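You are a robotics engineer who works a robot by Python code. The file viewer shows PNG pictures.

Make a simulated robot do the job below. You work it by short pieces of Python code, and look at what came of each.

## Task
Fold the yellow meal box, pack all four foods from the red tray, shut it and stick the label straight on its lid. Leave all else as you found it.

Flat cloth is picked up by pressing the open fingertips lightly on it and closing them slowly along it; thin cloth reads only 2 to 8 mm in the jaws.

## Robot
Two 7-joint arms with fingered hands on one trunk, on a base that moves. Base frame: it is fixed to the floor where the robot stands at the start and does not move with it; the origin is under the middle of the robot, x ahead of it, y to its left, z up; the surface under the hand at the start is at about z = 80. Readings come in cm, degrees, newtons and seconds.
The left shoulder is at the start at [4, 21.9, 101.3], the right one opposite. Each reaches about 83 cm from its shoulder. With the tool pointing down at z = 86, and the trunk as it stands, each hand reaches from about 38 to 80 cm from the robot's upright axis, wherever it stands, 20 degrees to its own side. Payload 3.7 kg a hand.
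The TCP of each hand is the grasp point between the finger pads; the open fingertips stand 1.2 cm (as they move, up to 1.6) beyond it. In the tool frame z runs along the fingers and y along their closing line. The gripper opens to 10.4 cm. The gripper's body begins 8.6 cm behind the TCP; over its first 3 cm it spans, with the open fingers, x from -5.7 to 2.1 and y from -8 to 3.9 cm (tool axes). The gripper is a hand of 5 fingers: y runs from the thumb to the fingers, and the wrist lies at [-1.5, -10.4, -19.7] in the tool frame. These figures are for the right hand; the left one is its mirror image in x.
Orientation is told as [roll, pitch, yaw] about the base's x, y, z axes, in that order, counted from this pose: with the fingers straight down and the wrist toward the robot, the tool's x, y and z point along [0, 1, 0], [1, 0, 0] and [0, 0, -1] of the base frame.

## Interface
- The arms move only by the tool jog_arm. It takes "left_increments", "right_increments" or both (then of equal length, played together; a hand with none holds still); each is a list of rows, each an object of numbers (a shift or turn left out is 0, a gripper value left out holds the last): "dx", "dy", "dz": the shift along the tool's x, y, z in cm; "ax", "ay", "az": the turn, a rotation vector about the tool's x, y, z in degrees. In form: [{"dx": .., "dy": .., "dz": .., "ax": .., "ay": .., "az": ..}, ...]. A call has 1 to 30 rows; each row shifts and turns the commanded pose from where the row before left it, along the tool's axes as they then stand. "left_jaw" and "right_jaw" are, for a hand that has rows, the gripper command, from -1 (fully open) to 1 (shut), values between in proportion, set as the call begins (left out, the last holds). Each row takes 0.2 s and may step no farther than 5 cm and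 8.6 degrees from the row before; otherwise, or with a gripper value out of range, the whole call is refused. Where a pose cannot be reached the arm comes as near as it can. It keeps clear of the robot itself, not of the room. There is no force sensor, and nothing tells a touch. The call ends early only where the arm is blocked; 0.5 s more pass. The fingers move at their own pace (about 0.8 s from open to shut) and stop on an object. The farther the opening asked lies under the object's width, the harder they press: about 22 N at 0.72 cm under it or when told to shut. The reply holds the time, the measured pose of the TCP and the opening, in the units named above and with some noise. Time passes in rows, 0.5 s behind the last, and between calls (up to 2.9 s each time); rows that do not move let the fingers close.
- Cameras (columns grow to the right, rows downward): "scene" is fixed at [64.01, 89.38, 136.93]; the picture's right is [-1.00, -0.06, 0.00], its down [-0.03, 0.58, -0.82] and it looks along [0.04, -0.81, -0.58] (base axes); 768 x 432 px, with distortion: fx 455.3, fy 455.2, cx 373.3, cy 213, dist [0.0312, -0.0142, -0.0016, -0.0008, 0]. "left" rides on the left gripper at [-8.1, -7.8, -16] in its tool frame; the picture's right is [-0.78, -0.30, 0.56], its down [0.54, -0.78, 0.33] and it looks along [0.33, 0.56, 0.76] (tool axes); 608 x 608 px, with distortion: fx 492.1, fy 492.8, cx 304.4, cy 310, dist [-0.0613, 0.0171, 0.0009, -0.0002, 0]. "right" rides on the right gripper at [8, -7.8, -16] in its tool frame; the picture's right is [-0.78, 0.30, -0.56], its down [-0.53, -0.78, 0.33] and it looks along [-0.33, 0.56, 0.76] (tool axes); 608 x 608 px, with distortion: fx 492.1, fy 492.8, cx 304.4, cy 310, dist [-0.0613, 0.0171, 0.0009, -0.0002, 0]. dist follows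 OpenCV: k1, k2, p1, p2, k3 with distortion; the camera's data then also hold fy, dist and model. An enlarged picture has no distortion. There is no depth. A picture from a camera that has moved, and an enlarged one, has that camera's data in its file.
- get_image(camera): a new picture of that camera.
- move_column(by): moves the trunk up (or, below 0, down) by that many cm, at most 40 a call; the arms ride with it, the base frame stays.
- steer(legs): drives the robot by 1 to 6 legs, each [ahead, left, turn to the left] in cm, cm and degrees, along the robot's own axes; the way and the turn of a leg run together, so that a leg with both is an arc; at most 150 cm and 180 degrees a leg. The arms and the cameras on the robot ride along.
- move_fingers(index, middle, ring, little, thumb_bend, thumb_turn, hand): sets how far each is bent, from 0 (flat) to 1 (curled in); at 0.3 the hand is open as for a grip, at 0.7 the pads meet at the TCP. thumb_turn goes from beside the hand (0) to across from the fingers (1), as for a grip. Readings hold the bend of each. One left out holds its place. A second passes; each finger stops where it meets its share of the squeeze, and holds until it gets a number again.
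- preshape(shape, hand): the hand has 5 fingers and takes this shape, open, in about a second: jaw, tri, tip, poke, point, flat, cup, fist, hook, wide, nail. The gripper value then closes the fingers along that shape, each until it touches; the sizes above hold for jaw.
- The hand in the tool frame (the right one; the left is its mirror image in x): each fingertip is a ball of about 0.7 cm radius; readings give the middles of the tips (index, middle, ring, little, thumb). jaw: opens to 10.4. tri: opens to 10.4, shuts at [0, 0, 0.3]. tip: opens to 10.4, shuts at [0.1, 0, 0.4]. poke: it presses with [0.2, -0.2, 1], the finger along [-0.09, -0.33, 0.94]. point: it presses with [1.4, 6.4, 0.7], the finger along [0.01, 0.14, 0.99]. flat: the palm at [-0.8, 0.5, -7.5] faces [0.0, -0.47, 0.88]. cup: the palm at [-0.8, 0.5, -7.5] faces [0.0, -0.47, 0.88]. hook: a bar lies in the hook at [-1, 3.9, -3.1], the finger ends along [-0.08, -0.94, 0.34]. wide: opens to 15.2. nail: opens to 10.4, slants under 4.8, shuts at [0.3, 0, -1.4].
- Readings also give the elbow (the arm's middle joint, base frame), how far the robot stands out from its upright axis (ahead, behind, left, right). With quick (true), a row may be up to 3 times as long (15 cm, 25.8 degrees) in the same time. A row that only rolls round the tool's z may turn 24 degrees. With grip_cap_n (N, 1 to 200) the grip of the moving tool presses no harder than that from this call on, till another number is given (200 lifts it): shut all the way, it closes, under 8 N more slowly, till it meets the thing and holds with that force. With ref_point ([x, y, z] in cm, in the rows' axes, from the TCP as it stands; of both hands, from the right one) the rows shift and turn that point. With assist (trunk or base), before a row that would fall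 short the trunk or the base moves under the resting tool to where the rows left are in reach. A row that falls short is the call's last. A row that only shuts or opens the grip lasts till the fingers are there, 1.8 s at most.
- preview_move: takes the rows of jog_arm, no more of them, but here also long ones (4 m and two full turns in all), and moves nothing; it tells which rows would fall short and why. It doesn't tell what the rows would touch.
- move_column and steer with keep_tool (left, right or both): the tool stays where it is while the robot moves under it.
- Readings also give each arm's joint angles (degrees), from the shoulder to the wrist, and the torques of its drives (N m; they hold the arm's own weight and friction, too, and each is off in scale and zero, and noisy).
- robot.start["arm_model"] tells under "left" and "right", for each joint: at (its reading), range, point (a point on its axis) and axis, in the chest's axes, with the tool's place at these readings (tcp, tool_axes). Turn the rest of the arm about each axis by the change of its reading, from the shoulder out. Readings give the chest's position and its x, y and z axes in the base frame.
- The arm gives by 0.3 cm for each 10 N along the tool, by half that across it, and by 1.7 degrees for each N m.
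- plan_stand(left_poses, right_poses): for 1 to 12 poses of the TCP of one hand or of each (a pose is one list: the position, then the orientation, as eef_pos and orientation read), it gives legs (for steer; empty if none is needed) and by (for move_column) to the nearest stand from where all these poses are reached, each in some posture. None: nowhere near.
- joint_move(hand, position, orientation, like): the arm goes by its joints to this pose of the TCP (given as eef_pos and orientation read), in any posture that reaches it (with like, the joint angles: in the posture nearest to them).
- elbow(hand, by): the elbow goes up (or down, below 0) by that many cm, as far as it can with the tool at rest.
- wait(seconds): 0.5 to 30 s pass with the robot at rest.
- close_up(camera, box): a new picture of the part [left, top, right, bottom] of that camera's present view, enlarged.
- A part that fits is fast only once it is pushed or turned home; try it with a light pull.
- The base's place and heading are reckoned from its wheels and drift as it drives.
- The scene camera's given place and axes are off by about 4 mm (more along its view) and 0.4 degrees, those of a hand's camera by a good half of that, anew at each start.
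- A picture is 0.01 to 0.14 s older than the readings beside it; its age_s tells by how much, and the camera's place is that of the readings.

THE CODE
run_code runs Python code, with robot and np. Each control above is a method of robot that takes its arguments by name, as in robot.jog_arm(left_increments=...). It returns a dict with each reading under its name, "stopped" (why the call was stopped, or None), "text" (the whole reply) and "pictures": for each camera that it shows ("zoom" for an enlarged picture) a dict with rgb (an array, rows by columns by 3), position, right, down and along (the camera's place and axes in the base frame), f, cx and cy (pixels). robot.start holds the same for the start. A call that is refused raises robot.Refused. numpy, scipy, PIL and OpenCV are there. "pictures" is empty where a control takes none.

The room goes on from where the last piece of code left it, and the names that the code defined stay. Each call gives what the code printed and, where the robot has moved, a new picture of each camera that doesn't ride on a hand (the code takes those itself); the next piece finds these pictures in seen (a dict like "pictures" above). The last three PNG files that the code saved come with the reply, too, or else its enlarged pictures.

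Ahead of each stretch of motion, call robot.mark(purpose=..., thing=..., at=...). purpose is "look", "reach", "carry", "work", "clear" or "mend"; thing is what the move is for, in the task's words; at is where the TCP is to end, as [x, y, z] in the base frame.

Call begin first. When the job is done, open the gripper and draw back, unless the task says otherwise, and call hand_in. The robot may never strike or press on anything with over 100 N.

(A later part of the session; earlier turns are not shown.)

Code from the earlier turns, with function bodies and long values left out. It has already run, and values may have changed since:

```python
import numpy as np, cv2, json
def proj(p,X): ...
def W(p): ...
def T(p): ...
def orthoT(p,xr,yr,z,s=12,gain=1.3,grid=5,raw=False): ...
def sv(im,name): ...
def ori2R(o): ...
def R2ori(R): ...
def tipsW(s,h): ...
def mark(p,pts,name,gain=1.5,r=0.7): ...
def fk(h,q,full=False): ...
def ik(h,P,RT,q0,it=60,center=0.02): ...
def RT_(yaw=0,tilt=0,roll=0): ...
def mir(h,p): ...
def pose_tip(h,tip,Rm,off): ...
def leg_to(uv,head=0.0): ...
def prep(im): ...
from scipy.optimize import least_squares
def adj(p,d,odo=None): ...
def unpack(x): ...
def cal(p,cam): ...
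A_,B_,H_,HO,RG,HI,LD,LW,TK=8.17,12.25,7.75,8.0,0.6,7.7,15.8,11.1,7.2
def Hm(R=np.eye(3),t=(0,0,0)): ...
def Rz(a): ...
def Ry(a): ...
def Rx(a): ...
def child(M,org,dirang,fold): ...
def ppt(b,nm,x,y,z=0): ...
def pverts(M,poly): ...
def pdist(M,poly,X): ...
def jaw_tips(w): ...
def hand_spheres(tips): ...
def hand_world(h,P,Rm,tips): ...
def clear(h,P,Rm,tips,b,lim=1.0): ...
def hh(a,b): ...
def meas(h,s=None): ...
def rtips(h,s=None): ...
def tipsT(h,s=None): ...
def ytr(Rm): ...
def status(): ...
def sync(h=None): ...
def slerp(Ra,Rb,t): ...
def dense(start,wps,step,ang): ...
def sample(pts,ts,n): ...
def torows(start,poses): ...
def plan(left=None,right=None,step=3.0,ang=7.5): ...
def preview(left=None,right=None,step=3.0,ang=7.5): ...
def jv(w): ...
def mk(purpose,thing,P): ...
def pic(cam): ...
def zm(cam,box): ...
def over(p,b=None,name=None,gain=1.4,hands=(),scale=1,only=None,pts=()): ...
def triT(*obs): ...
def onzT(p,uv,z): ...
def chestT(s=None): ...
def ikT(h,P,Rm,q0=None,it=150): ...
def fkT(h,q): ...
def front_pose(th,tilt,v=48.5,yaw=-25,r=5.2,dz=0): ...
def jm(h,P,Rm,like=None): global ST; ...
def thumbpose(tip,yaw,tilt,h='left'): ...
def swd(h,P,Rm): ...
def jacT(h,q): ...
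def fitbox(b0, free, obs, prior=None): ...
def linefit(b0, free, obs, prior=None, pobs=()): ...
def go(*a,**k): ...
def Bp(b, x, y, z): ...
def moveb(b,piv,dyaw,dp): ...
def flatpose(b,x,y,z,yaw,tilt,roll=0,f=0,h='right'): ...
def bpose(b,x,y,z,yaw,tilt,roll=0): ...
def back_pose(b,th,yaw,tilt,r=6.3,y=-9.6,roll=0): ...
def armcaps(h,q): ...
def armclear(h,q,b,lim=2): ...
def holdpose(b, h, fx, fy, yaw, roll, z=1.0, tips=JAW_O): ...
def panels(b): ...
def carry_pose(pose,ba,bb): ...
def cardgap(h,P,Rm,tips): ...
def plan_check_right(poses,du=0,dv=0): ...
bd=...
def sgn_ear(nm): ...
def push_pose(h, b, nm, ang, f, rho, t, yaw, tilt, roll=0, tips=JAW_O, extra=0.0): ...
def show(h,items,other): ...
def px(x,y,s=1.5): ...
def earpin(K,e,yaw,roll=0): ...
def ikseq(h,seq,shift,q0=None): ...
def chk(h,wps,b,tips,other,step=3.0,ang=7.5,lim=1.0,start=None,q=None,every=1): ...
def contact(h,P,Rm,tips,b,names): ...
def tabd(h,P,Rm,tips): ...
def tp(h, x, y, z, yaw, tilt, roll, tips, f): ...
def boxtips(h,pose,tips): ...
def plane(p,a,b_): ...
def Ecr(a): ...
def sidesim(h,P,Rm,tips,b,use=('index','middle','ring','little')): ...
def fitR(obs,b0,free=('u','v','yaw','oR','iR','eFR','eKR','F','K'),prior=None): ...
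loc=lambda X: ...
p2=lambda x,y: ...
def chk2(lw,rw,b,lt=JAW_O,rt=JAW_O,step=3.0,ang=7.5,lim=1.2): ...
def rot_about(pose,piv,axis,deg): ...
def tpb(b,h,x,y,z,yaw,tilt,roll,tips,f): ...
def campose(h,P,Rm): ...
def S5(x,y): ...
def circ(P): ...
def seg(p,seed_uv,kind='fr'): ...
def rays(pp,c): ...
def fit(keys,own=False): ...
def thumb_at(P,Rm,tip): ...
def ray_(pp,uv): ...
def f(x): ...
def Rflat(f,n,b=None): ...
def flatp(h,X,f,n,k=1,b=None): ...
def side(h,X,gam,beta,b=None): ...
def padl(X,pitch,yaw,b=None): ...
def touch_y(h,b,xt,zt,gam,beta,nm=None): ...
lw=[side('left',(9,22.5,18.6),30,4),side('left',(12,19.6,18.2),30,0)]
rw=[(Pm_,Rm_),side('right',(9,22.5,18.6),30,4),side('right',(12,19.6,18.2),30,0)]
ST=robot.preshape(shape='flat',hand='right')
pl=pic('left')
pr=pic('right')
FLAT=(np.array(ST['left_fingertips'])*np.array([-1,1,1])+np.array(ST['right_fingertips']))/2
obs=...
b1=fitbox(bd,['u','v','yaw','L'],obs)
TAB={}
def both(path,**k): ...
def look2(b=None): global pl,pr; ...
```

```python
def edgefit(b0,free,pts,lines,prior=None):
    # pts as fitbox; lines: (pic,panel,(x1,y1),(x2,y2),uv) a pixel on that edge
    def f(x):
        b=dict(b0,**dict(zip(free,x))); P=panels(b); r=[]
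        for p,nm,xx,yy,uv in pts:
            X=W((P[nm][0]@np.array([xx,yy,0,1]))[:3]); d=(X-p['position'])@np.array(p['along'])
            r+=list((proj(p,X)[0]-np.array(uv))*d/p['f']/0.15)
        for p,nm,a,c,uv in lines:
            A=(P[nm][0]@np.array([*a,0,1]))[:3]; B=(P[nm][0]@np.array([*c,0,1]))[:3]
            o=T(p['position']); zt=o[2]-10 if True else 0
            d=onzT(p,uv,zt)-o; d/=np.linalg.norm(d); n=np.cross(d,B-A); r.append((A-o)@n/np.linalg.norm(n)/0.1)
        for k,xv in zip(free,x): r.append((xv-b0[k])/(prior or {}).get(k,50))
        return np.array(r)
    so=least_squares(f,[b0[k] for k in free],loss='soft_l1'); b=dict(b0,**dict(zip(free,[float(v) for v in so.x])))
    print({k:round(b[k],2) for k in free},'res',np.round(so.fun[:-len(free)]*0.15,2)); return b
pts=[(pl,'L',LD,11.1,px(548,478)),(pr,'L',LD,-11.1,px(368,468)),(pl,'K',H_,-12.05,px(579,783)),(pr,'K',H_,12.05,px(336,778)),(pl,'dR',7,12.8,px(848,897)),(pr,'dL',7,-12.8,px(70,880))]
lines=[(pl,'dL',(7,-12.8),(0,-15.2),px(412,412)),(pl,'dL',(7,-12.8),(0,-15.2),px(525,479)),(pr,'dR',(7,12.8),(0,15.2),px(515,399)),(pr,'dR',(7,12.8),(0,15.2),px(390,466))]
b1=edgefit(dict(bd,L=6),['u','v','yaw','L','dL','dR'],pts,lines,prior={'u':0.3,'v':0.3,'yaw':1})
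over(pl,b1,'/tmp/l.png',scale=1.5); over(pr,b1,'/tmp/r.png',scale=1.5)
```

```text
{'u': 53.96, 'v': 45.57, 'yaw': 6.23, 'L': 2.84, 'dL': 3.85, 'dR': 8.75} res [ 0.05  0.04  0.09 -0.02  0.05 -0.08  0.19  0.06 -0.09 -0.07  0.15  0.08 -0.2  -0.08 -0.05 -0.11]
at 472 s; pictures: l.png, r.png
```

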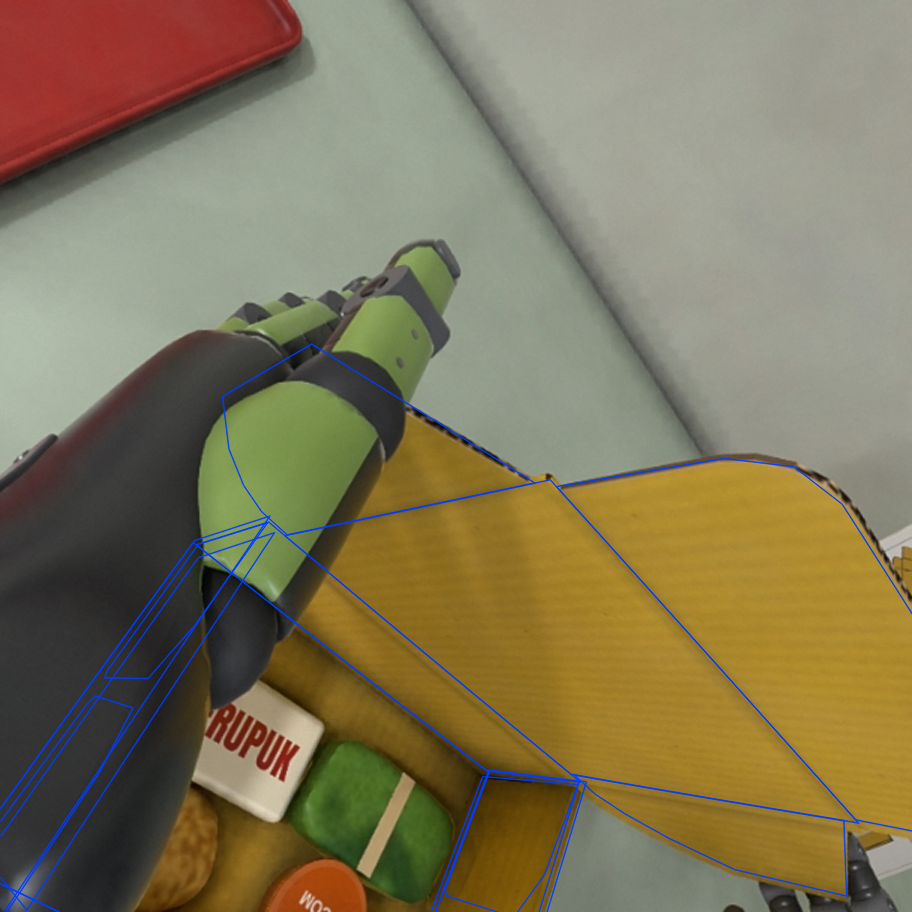

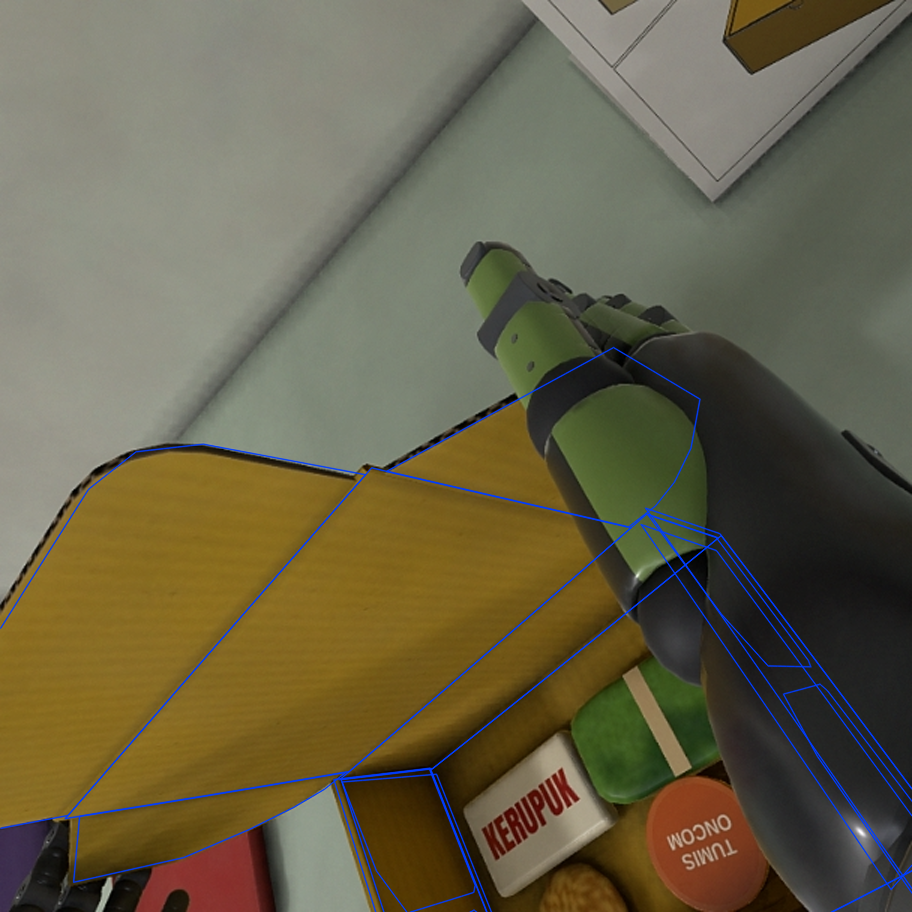

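```python
both([(8.6,17.0,17.4,30,0,0.7),(6.8,16.3,17.3,30,1,0.7)])
look2(dict(b1,dL=38,dR=38,L=0))
```

```text
L [[6.9, 16.5, 19.9], [6.9, 17.0, 17.4], [4.9, 16.9, 16.0]] R [[6.7, -16.2, 19.8], [6.8, -16.6, 17.4], [4.7, -16.4, 15.9]] None
at 473 s; pictures: scene, l.png, r.png
```

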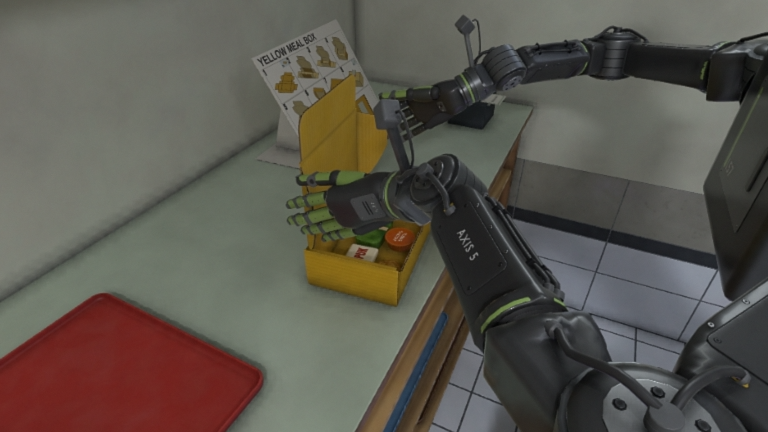

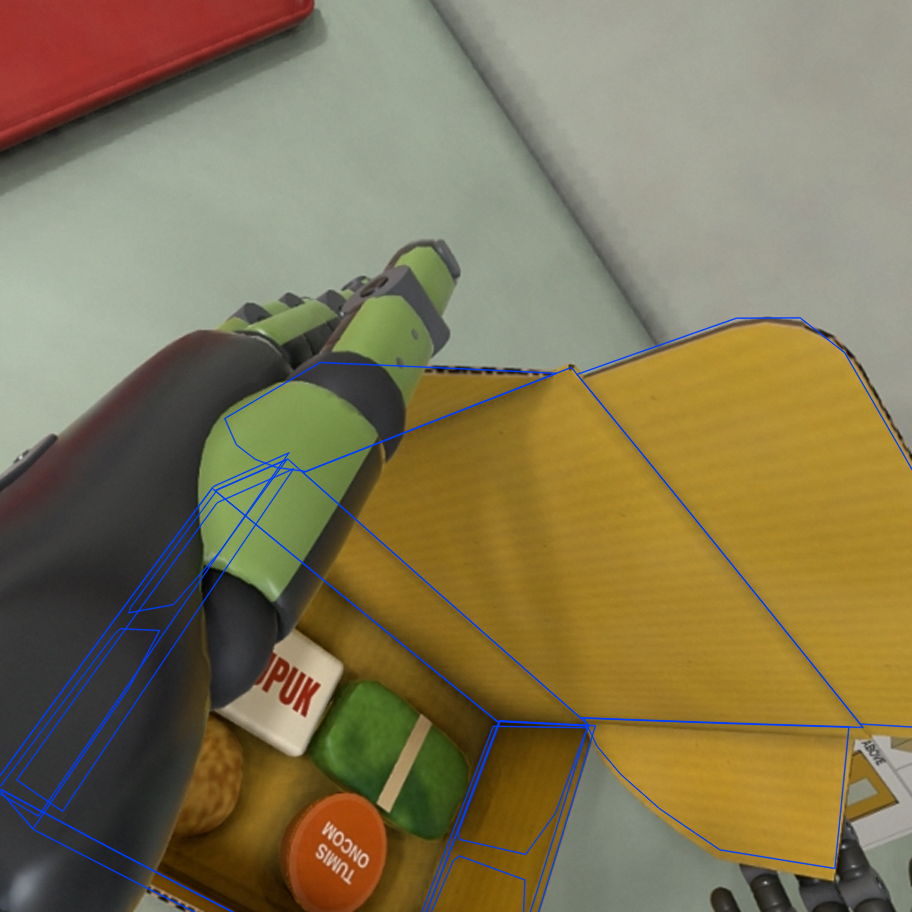

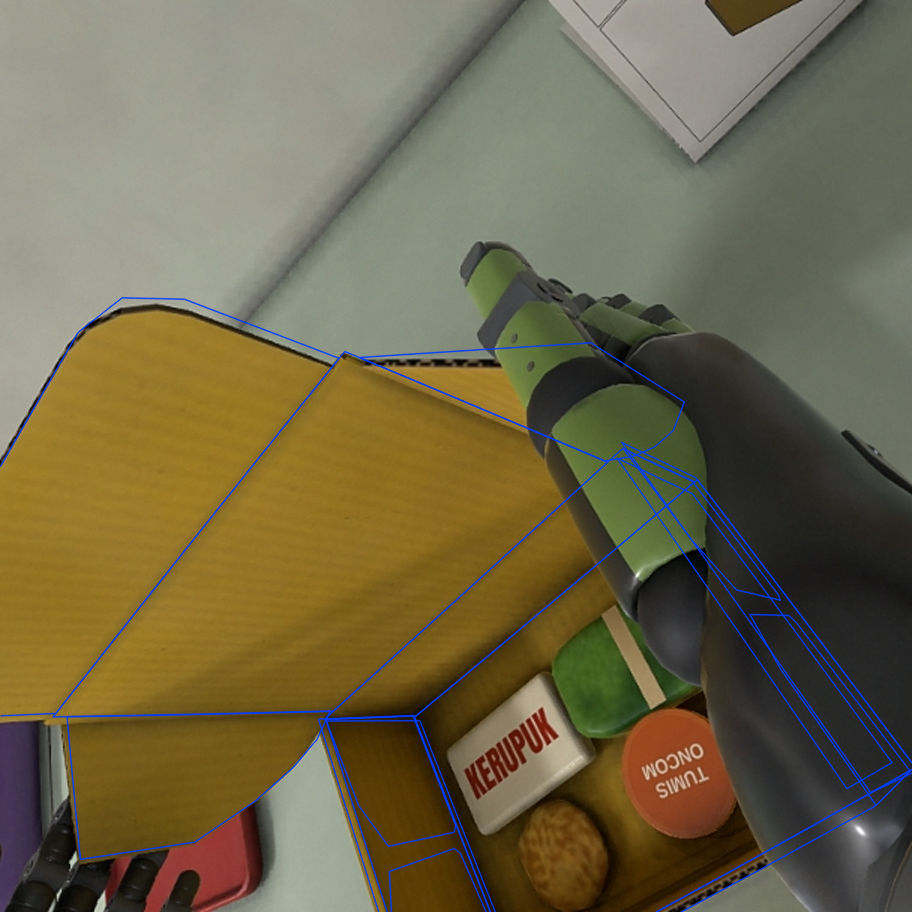

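```python
both([(5.3,14.4,17.3,30,5,1.1),(4.7,12.9,17.3,30,9,1.0),(4.5,11.85,17.3,30,12,0.6)])
look2(dict(b1,dL=90,dR=90,L=0))
```

```text
L [[4.8, 12.2, 19.9], [4.6, 12.3, 17.3], [2.6, 12.6, 15.9]] R [[4.7, -12.0, 19.6], [4.6, -12.0, 17.1], [2.6, -12.1, 15.7]] None
at 475 s; pictures: scene, l.png, r.png
```

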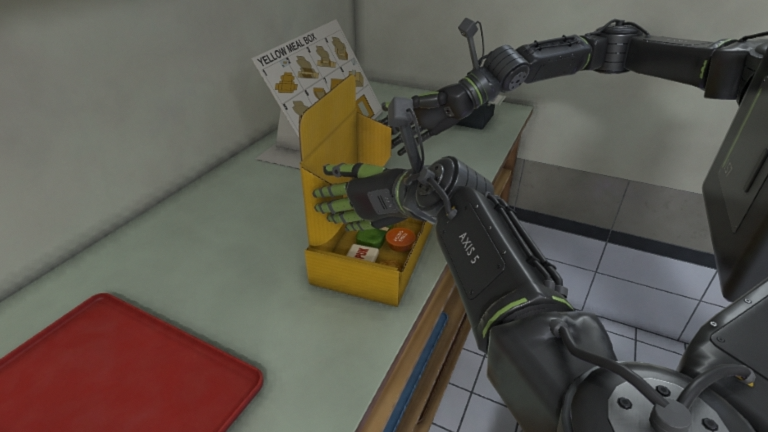

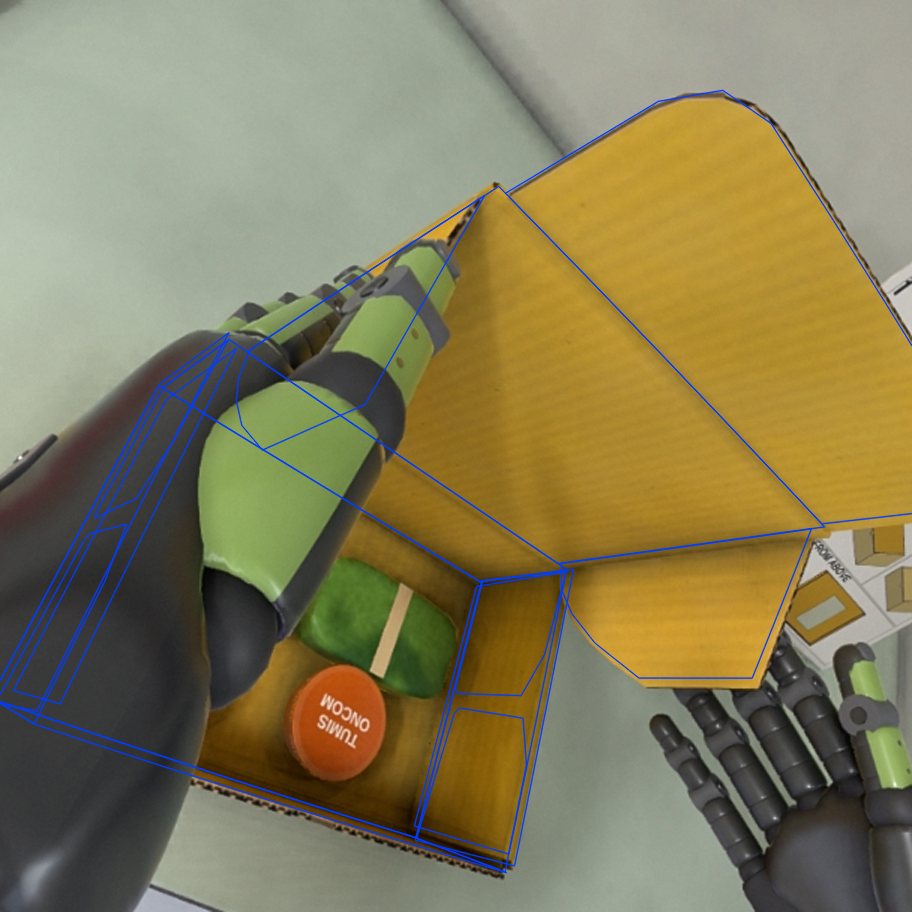

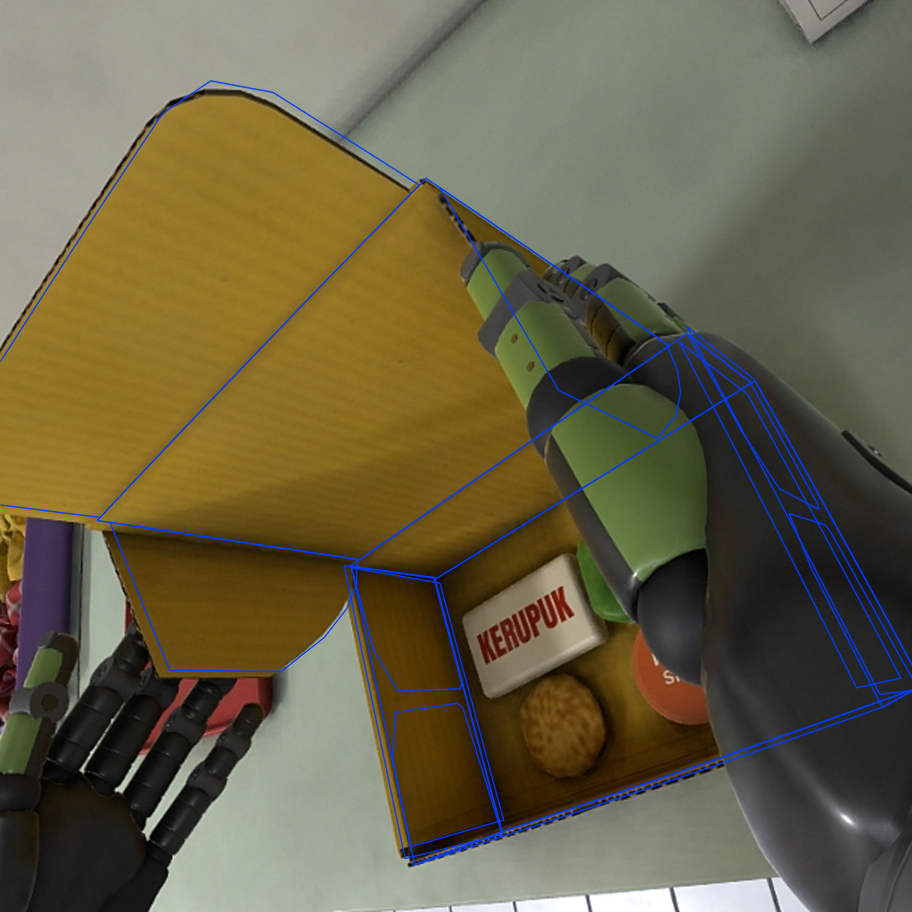

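```python
bd.update({k:b1[k] for k in ('u','v','yaw')}); bd['v']+=0.1
def arcp(th,y=11.5,lead=0.0):
    t=np.radians(th); x=8.17-3.67*np.cos(t)-10.6*np.sin(t); z=7.85+10.6*np.cos(t)-3.67*np.sin(t)-1.15
    return (x,y,z,30,12,1.1)
mk('work','lid of the box',side('left',arcp(47)[:3],30,12)[0])
both([arcp(0)[:5]+(0.4,),arcp(9),arcp(18),arcp(27)])
look2(dict(bd,dL=91,dR=91,L=26))
```

```text
L [[0.2, 11.7, 17.1], [0.1, 11.6, 14.5], [-1.9, 12.2, 13.0]] R [[0.1, -11.5, 16.9], [0.1, -11.4, 14.3], [-1.8, -12.0, 12.9]] None
at 477 s; pictures: scene, l.png, r.png
```

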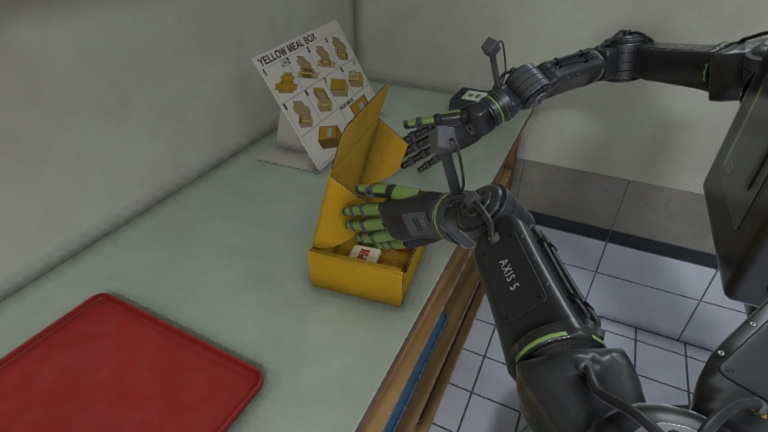

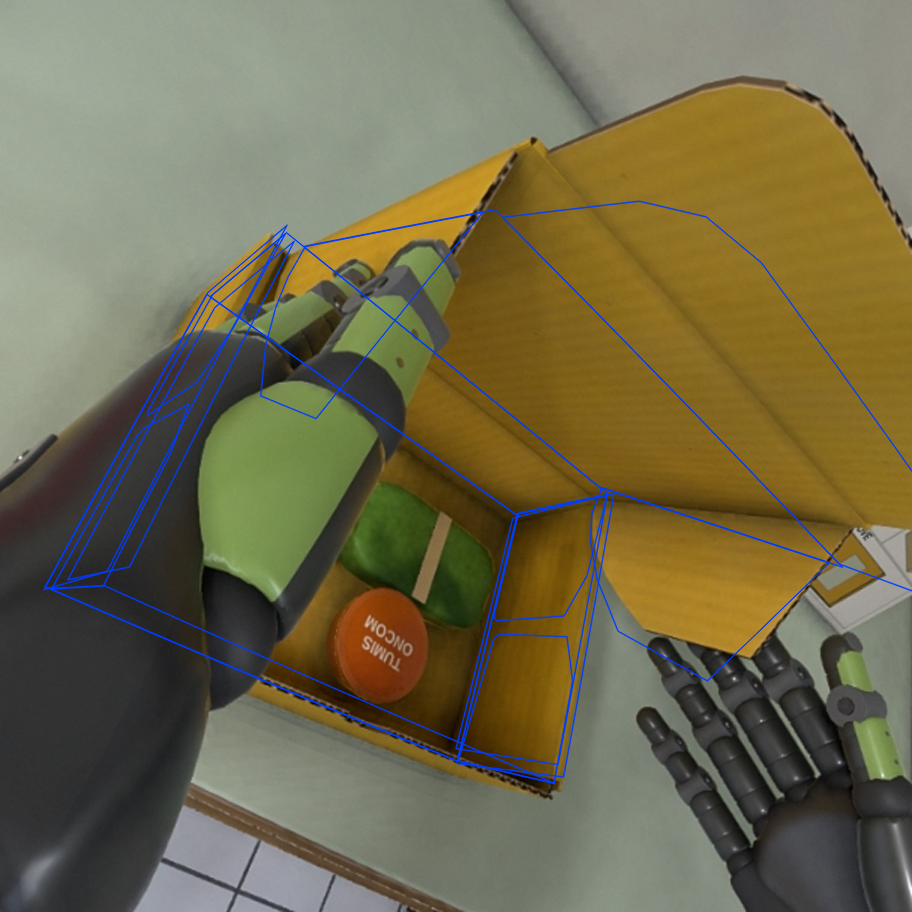

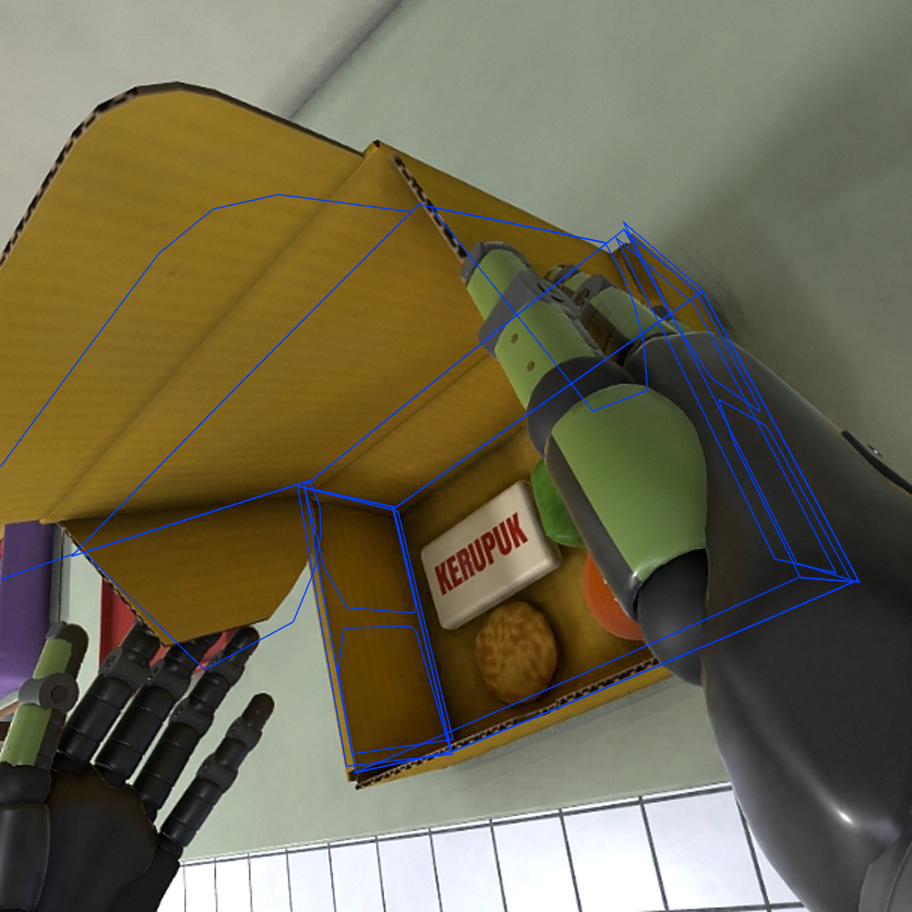

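```python
pts=[(pl,'L',LD,11.1,px(533,142)),(pr,'L',LD,-11.1,px(376,145)),(pl,'dR',7,12.8,px(752,657)),(pl,'dR',7,6.9,px(645,630)),(pr,'dL',7,-12.8,px(165,646)),(pr,'dL',7,-6.9,px(265,620)),(pl,'F',H_,12.05,px(550,794)),(pr,'F',H_,-12.05,px(359,785)),(pl,'L',LD,-11.1,px(860,524)),(pr,'L',LD,11.1,px(50,520))]
b1=edgefit(dict(bd,L=15,dL=91,dR=91),['u','v','yaw','L','dL','dR','F'],pts,[],prior={'F':3})
for h in ('left','right'):
    M=panels(b1)['dL' if h=='left' else 'dR'][0]; print(h,[((np.array(t)-M[:3,3])@M[:3,:3]).round(1).tolist() for t in tipsT(h)[:4]])
z1=zm('left',[140,110,290,260]); over(z1,None,'/tmp/l.png',scale=1.5,gain=1.6)
z2=zm('right',[330,110,480,260]); over(z2,None,'/tmp/r.png',scale=1.5,gain=1.8)
z3=zm('scene',[290,190,400,280]); over(z3,b1,'/tmp/z.png',scale=1.5,only=['dL','oL','L'])
```

```text
{'u': 53.46, 'v': 45.73, 'yaw': 6.42, 'L': 16.78, 'dL': 90.67, 'dR': 87.26, 'F': 85.32} res [-0.05  0.08 -0.01  0.02 -0.07  0.11  0.05 -0.06 -0.06  0.11  0.1  -0.03  0.08  0.   -0.19  0.03  0.11 -0.07 -0.07 -0.16]
left [[4.5, -11.0, -0.6], [5.3, -8.5, -0.5], [7.6, -7.7, -1.1], [10.8, -8.1, -1.5]]
right [[4.7, 10.9, -0.3], [5.4, 8.4, -0.2], [7.7, 7.6, -0.6], [10.9, 7.9, -1.1]]
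at 477 s; pictures: l.png, r.png, z.png
```

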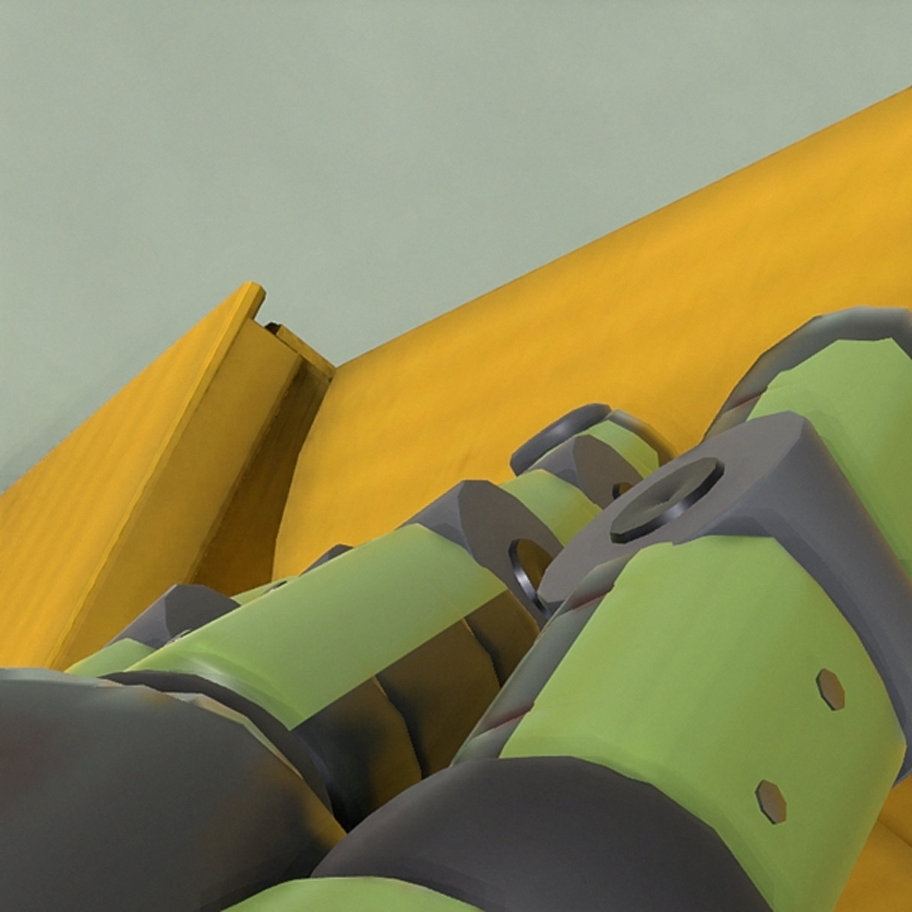

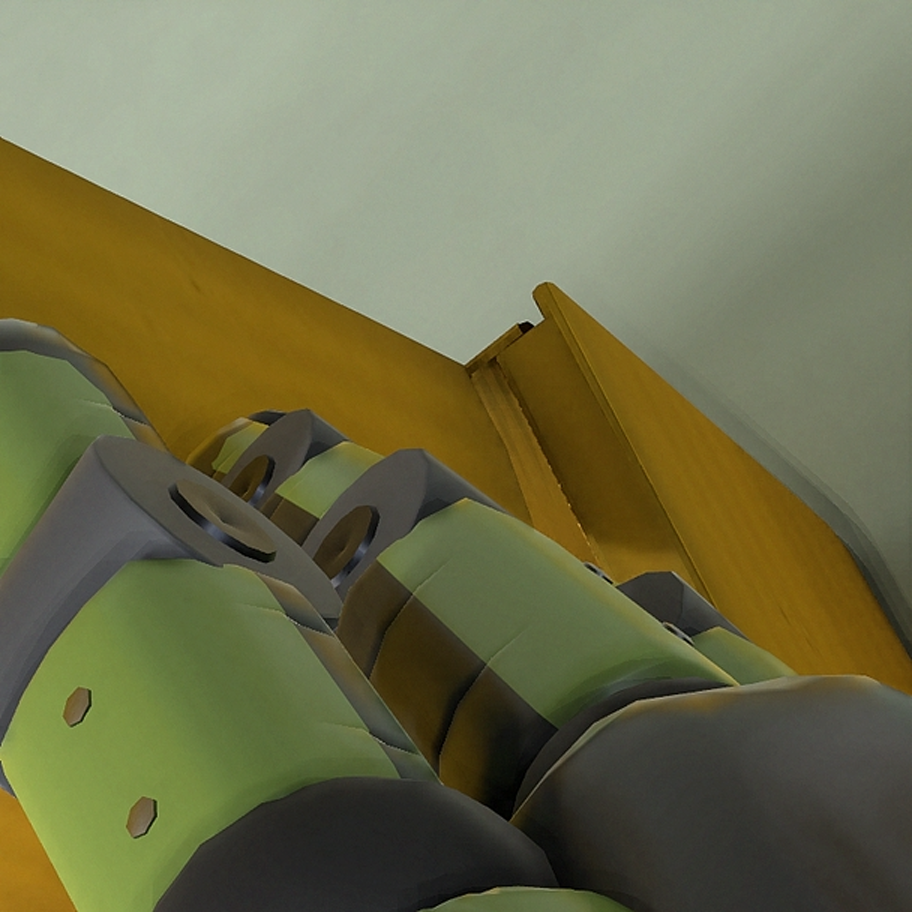

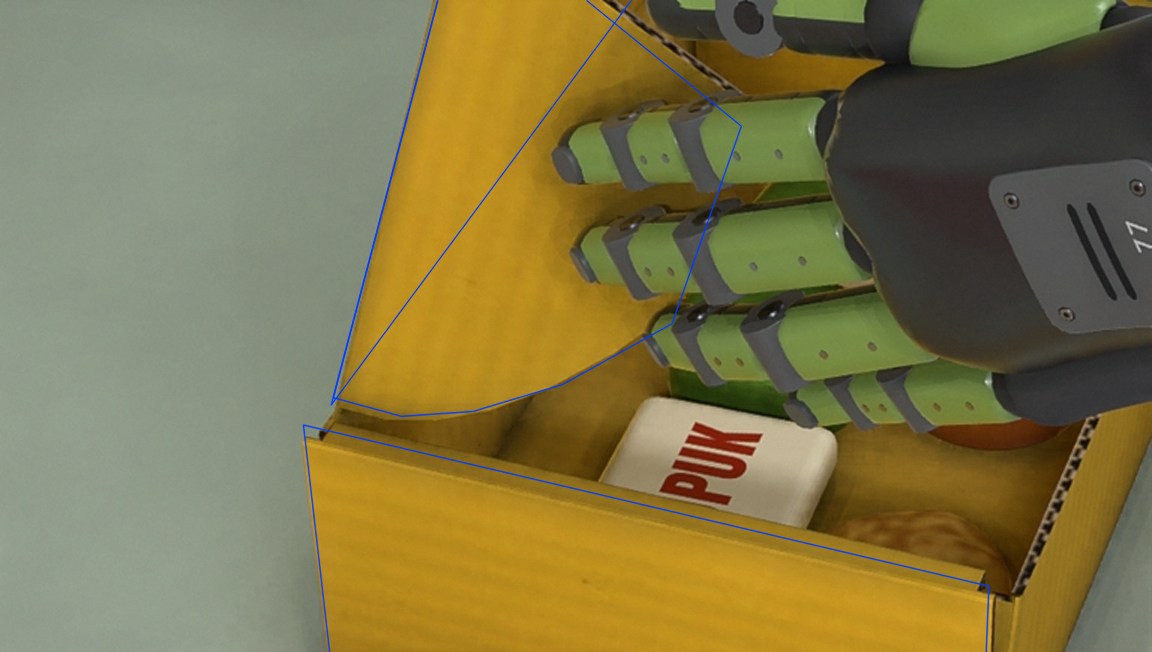

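```python
bd.update(b1)
def side2(h,X,gam,beta,roll,b=None,k=0):
    s=1 if h=='left' else -1; g,be=np.radians([gam,beta])
    f=np.array([np.cos(g)*np.cos(be),-s*np.cos(g)*np.sin(be),-np.sin(g)]); n=np.array([-np.sin(be),-s*np.cos(be),0]); n-=f*(n@f); n/=np.linalg.norm(n)
    up=np.cross(f,n); up*=np.sign(up[2]); r_=np.radians(roll); n=n*np.cos(r_)+up*np.sin(r_)   # thumb side goes outward
    return flatp(h,(X[0],s*X[1],X[2]),f,n,k,b)
P,Rm=side2('left',(9.0,11.95,19.85),30,2,6.5); print([loc(P+Rm@mir('left',t)).round(2).tolist() for t in FLAT])
def arc2(L,y,d=-0.8,s=12.0):
    t=np.radians(L); return (8.17-s*np.sin(t)-d*np.cos(t),y,7.85+s*np.cos(t)-d*np.sin(t))
path=[((3.0,12.6,18.6),30,11,0,1.6),((6.0,14.9,19.4),30,5,4,1.8),((9.9,14.7,19.85),30,2,6.5,1.8),((9.2,12.3,19.85),30,2,6.5,1.2)]
def wps2(path): return [[(*side2(h,*p[:4]),p[4]) for p in path] for h in ('left','right')]
lw,rw=wps2(path+[(arc2(L,11.35),30-L*12/45,2,6.5,1.5) for L in (0,15,30,45)])
preview(lw,rw)
for L in (0,15,30,45):
    b=dict(bd,L=L,dL=92,dR=92)
    for h in ('left','right'):
        P,Rm=side2(h,arc2(L,11.7),30-L*12/45,2,6.5); q,e=ikT(h,P,Rm); print(L,h,swd(h,P,Rm),np.round(q).astype(int),round(e,1),clear(h,P,Rm,FLAT,b,0.8))
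```

```text
[[9.0, 11.95, 19.85], [8.92, 12.18, 17.39], [6.97, 12.0, 15.9], [3.75, 11.79, 15.34], [6.52, 13.02, 24.51]]
rows 17 every row is in reach
left fingertips at the last pose, as now bent (base frame): [[71.0, 32.2, 97.0], [71.1, 31.8, 94.5], [69.6, 32.2, 92.7], [66.5, 32.7, 91.5], [67.8, 33.8, 101.0]]
right fingertips at the last pose, as now bent (base frame): [[64.0, 9.6, 96.7], [64.4, 9.7, 94.3], [62.9, 10.3, 92.5], [60.0, 11.3, 91.2], [60.6, 10.0, 100.8]]
0 left 38.2 [ 67  49 -68 110  33 -47 159] 0.0 {'L': ('index_d', 0.0), 'dL': ('little_tip', -0.2)}
0 right 42.7 [ 69  36 -68  99  43 -42 143] 0.0 {'L': ('index_d', 0.0), 'dR': ('little_tip', -0.2)}
15 left 34.8 [ 59  50 -64 118  22 -50 163] 0.0 {'L': ('index_d', 0.0), 'dL': ('little_tip', -0.2)}
15 right 39.1 [ 61  39 -64 108  32 -43 148] 0.0 {'L': ('index_d', 0.0), 'dR': ('little_tip', -0.2)}
30 left 32.0 [ 49  51 -60 125  10 -51 165] 0.0 {'L': ('middle_tip', 0.0), 'dL': ('little_tip', -0.2)}
30 right 36.2 [ 52  41 -60 115  22 -42 150] 0.0 {'L': ('middle_tip', 0.0), 'dR': ('little_tip', -0.2)}
45 left 30.3 [ 37  51 -56 128  -2 -49 167] 0.0 {'L': ('index_d', 0.1), 'dL': ('little_tip', -0.2)}
45 right 34.4 [ 42  42 -57 119  10 -40 152] 0.0 {'L': ('index_d', 0.1), 'dR': ('little_tip', -0.2)}
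at 477 s; pictures: scene
```

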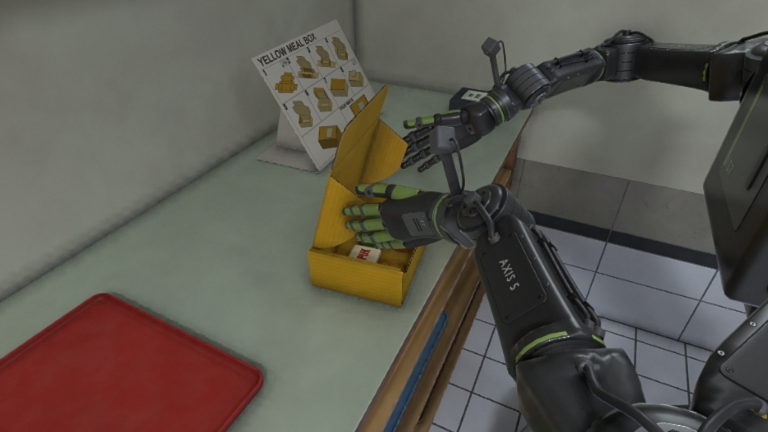

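```python
import inspect
look2(bd)
ps=pic('scene')
from PIL import Image
z=zm('scene',[250,130,520,330])
Image.fromarray(z['rgb']).save('sc.png')
```

```text
L [[0.7, 11.6, 17.1], [0.6, 11.5, 14.5], [-1.4, 12.1, 13.0]] R [[0.6, -11.6, 16.9], [0.6, -11.5, 14.3], [-1.4, -12.1, 12.9]] None
at 477 s; pictures: l.png, r.png, sc.png
```

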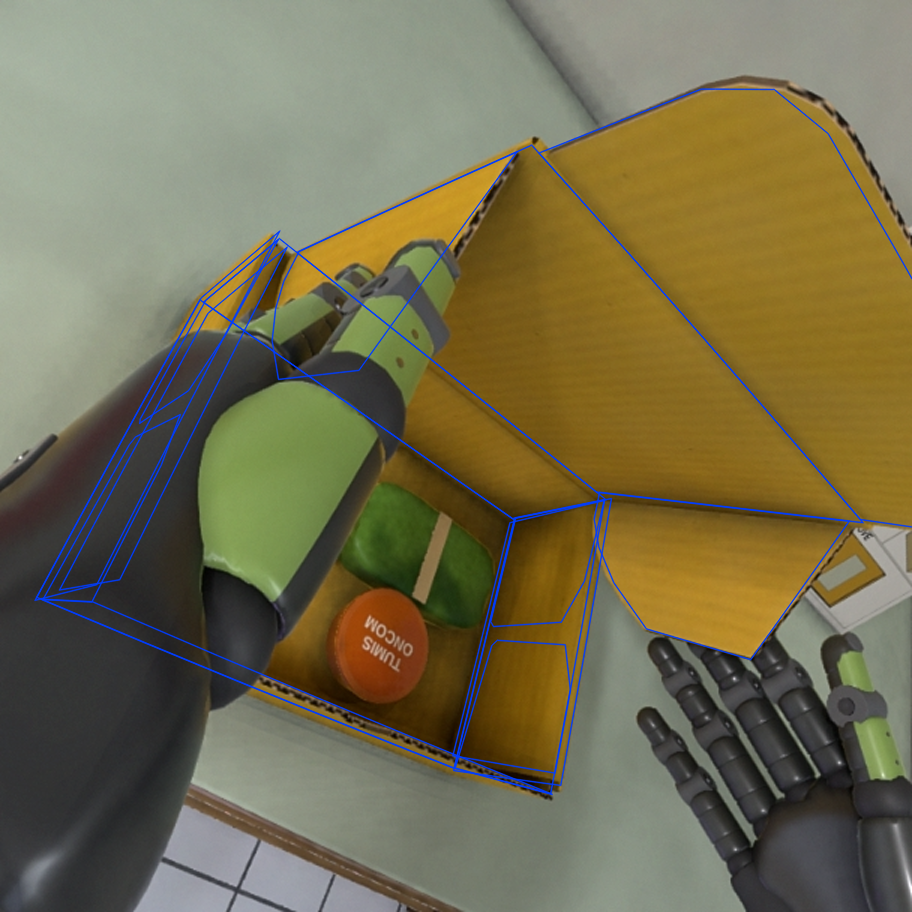

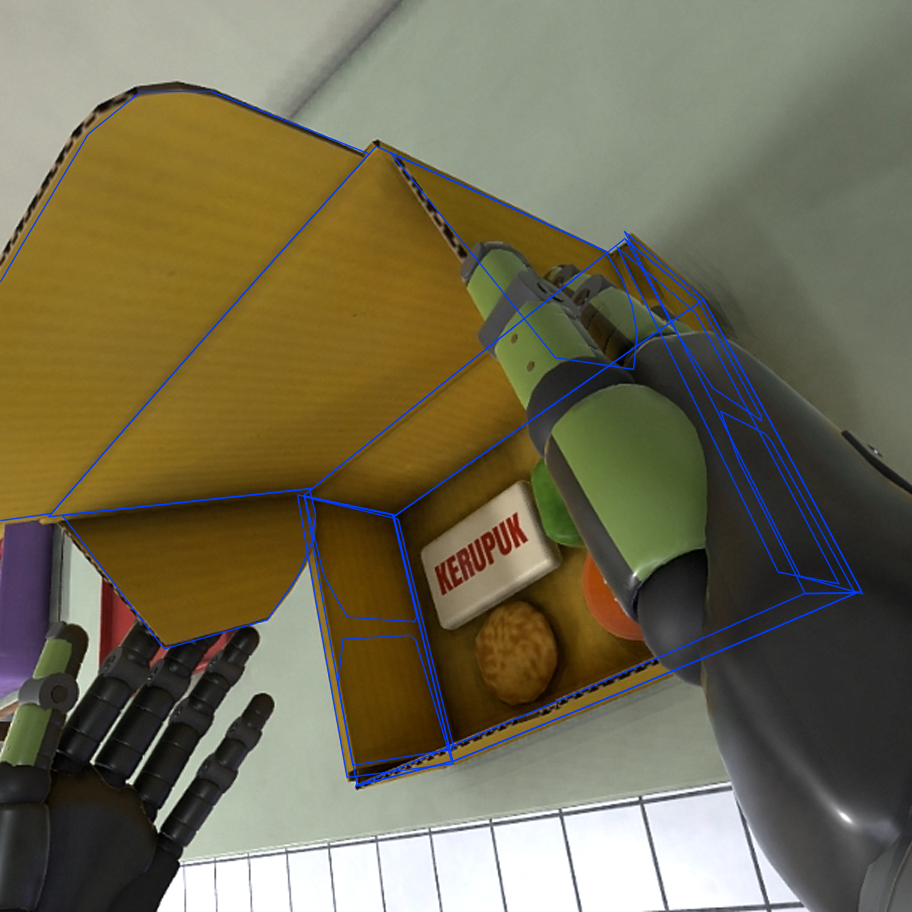

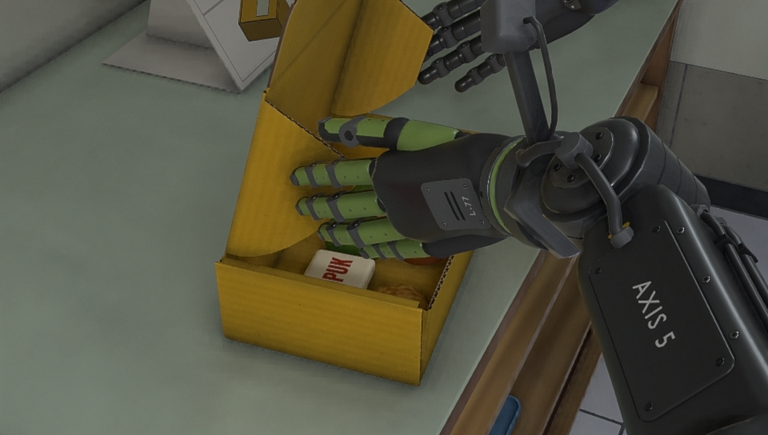

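```python
print(path)
lw,rw=wps2(path)
for (P,Rm,s) in lw:
    print([loc(P+Rm@mir('left',t)).round(1).tolist() for t in FLAT])
for L in (0,15,30,45,55):
    P,Rm=side2('left',arc2(L,11.35),30-L*12/45,2,6.5)
    tips=[loc(P+Rm@mir('left',t)) for t in FLAT]
    t=np.radians(L)
    out=[]
    for X in tips:
        dx,dz=X[0]-8.17,X[2]-7.85
        s=-dx*np.sin(t)+dz*np.cos(t); d=-dx*np.cos(t)-dz*np.sin(t)
        out.append((round(d,1),round(s,1),round(X[1],1),round(X[2],1)))
    print(L,out)
print(FLAT)
```

```text
[((3.0, 12.6, 18.6), 30, 11, 0, 1.6), ((6.0, 14.9, 19.4), 30, 5, 4, 1.8), ((9.9, 14.7, 19.85), 30, 2, 6.5, 1.8), ((9.2, 12.3, 19.85), 30, 2, 6.5, 1.2)]
[[3.0, 12.6, 18.6], [3.0, 13.1, 16.2], [1.1, 13.5, 14.7], [-2.1, 14.0, 14.1], [0.7, 13.7, 23.3]]
[[6.0, 14.9, 19.4], [6.0, 15.2, 17.0], [4.0, 15.2, 15.4], [0.8, 15.3, 14.9], [3.6, 16.0, 24.1]]
[[9.9, 14.7, 19.8], [9.8, 14.9, 17.4], [7.9, 14.8, 15.9], [4.6, 14.5, 15.3], [7.4, 15.8, 24.5]]
[[9.2, 12.3, 19.8], [9.1, 12.5, 17.4], [7.2, 12.4, 15.9], [4.0, 12.1, 15.3], [6.7, 13.4, 24.5]]
0 [(np.float64(-0.8), np.float64(12.0), np.float64(11.4), np.float64(19.8)), (np.float64(-0.7), np.float64(9.5), np.float64(11.6), np.float64(17.4)), (np.float64(1.2), np.float64(8.0), np.float64(11.4), np.float64(15.9)), (np.float64(4.4), np.float64(7.5), np.float64(11.2), np.float64(15.3)), (np.float64(1.7), np.float64(16.7), np.float64(12.4), np.float64(24.5))]
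15 [(np.float64(-0.8), np.float64(12.0), np.float64(11.4), np.float64(19.6)), (np.float64(-0.3), np.float64(9.6), np.float64(11.6), np.float64(17.2)), (np.float64(2.0), np.float64(8.5), np.float64(11.4), np.float64(15.6)), (np.float64(5.2), np.float64(8.6), np.float64(11.2), np.float64(14.8)), (np.float64(0.7), np.float64(17.0), np.float64(12.4), np.float64(24.1))]
30 [(np.float64(-0.8), np.float64(12.0), np.float64(11.4), np.float64(18.6)), (np.float64(0.2), np.float64(9.7), np.float64(11.6), np.float64(16.2)), (np.float64(2.6), np.float64(9.1), np.float64(11.4), np.float64(14.4)), (np.float64(5.8), np.float64(9.8), np.float64(11.2), np.float64(13.4)), (np.float64(-0.2), np.float64(17.2), np.float64(12.4), np.float64(22.9))]
45 [(np.float64(-0.8), np.float64(12.0), np.float64(11.4), np.float64(16.9)), (np.float64(0.6), np.float64(10.0), np.float64(11.6), np.float64(14.5)), (np.float64(3.1), np.float64(9.8), np.float64(11.4), np.float64(12.6)), (np.float64(6.1), np.float64(11.1), np.float64(11.2), np.float64(11.4)), (np.float64(-1.3), np.float64(17.3), np.float64(12.4), np.float64(20.9))]
55 [(np.float64(-0.8), np.float64(12.0), np.float64(11.4), np.float64(15.4)), (np.float64(0.9), np.float64(10.2), np.float64(11.6), np.float64(13.0)), (np.float64(3.3), np.float64(10.3), np.float64(11.4), np.float64(11.0)), (np.float64(6.1), np.float64(12.0), np.float64(11.2), np.float64(9.7)), (np.float64(-1.9), np.float64(17.2), np.float64(12.4), np.float64(19.3))]
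[[ 1.09  9.32 -2.03]
 [-1.04 10.56 -1.9 ]
 [-3.31  9.73 -2.35]
 [-5.42  7.48 -3.46]
 [ 3.96  5.64 -4.73]]
at 477 s; pictures: none, as the robot has not moved
```

```python
mk('mend','lid of the yellow meal box',lw[-1][0])
go(left=lw,right=rw)
look2(bd)
```

```text
t 479.1 stopped None
left P [ 55.48  52.56 103.12] ytr [107.1 -72.8 -59.2] err [ 0.24  0.32 -0.07] [ 0.   0.2 -0. ] w 0.0 q [ 67  50 -68 110  34 -47 157] tau [14.12, 0.87, 7.33, 3.11, -0.79, 0.98, -0.02]
   tips [[61.43, 60.03, 99.81], [61.31, 59.48, 97.28], [59.4, 59.35, 95.87], [56.16, 58.97, 95.22], [58.87, 60.04, 104.5]] bend [0.0, 0.0, 0.0, 0.0, 0.7, 0.0]
right P [ 56.7   39.83 103.03] ytr [-93.7 -72.1  59.4] err [ 0.05  0.04 -0.16] [-0.4  0.   0. ] w 9.6 q [ 75  39 -76  99  44 -38 148] tau [11.26, -1.21, 7.4, 1.21, -0.51, 0.81, -0.2]
   tips [[64.23, 34.09, 99.83], [63.98, 34.3, 97.22], [62.16, 33.99, 95.84], [58.76, 33.93, 95.27], [61.7, 33.22, 104.42]] bend [0.0, 0.0, 0.0, 0.0, 0.32, 0.0]
L [[9.5, 13.3, 19.8], [9.3, 12.8, 17.2], [7.4, 12.9, 15.8]] R [[9.4, -12.8, 19.8], [9.2, -12.5, 17.2], [7.3, -12.6, 15.8]] None
at 479 s; pictures: scene, l.png, r.png
```

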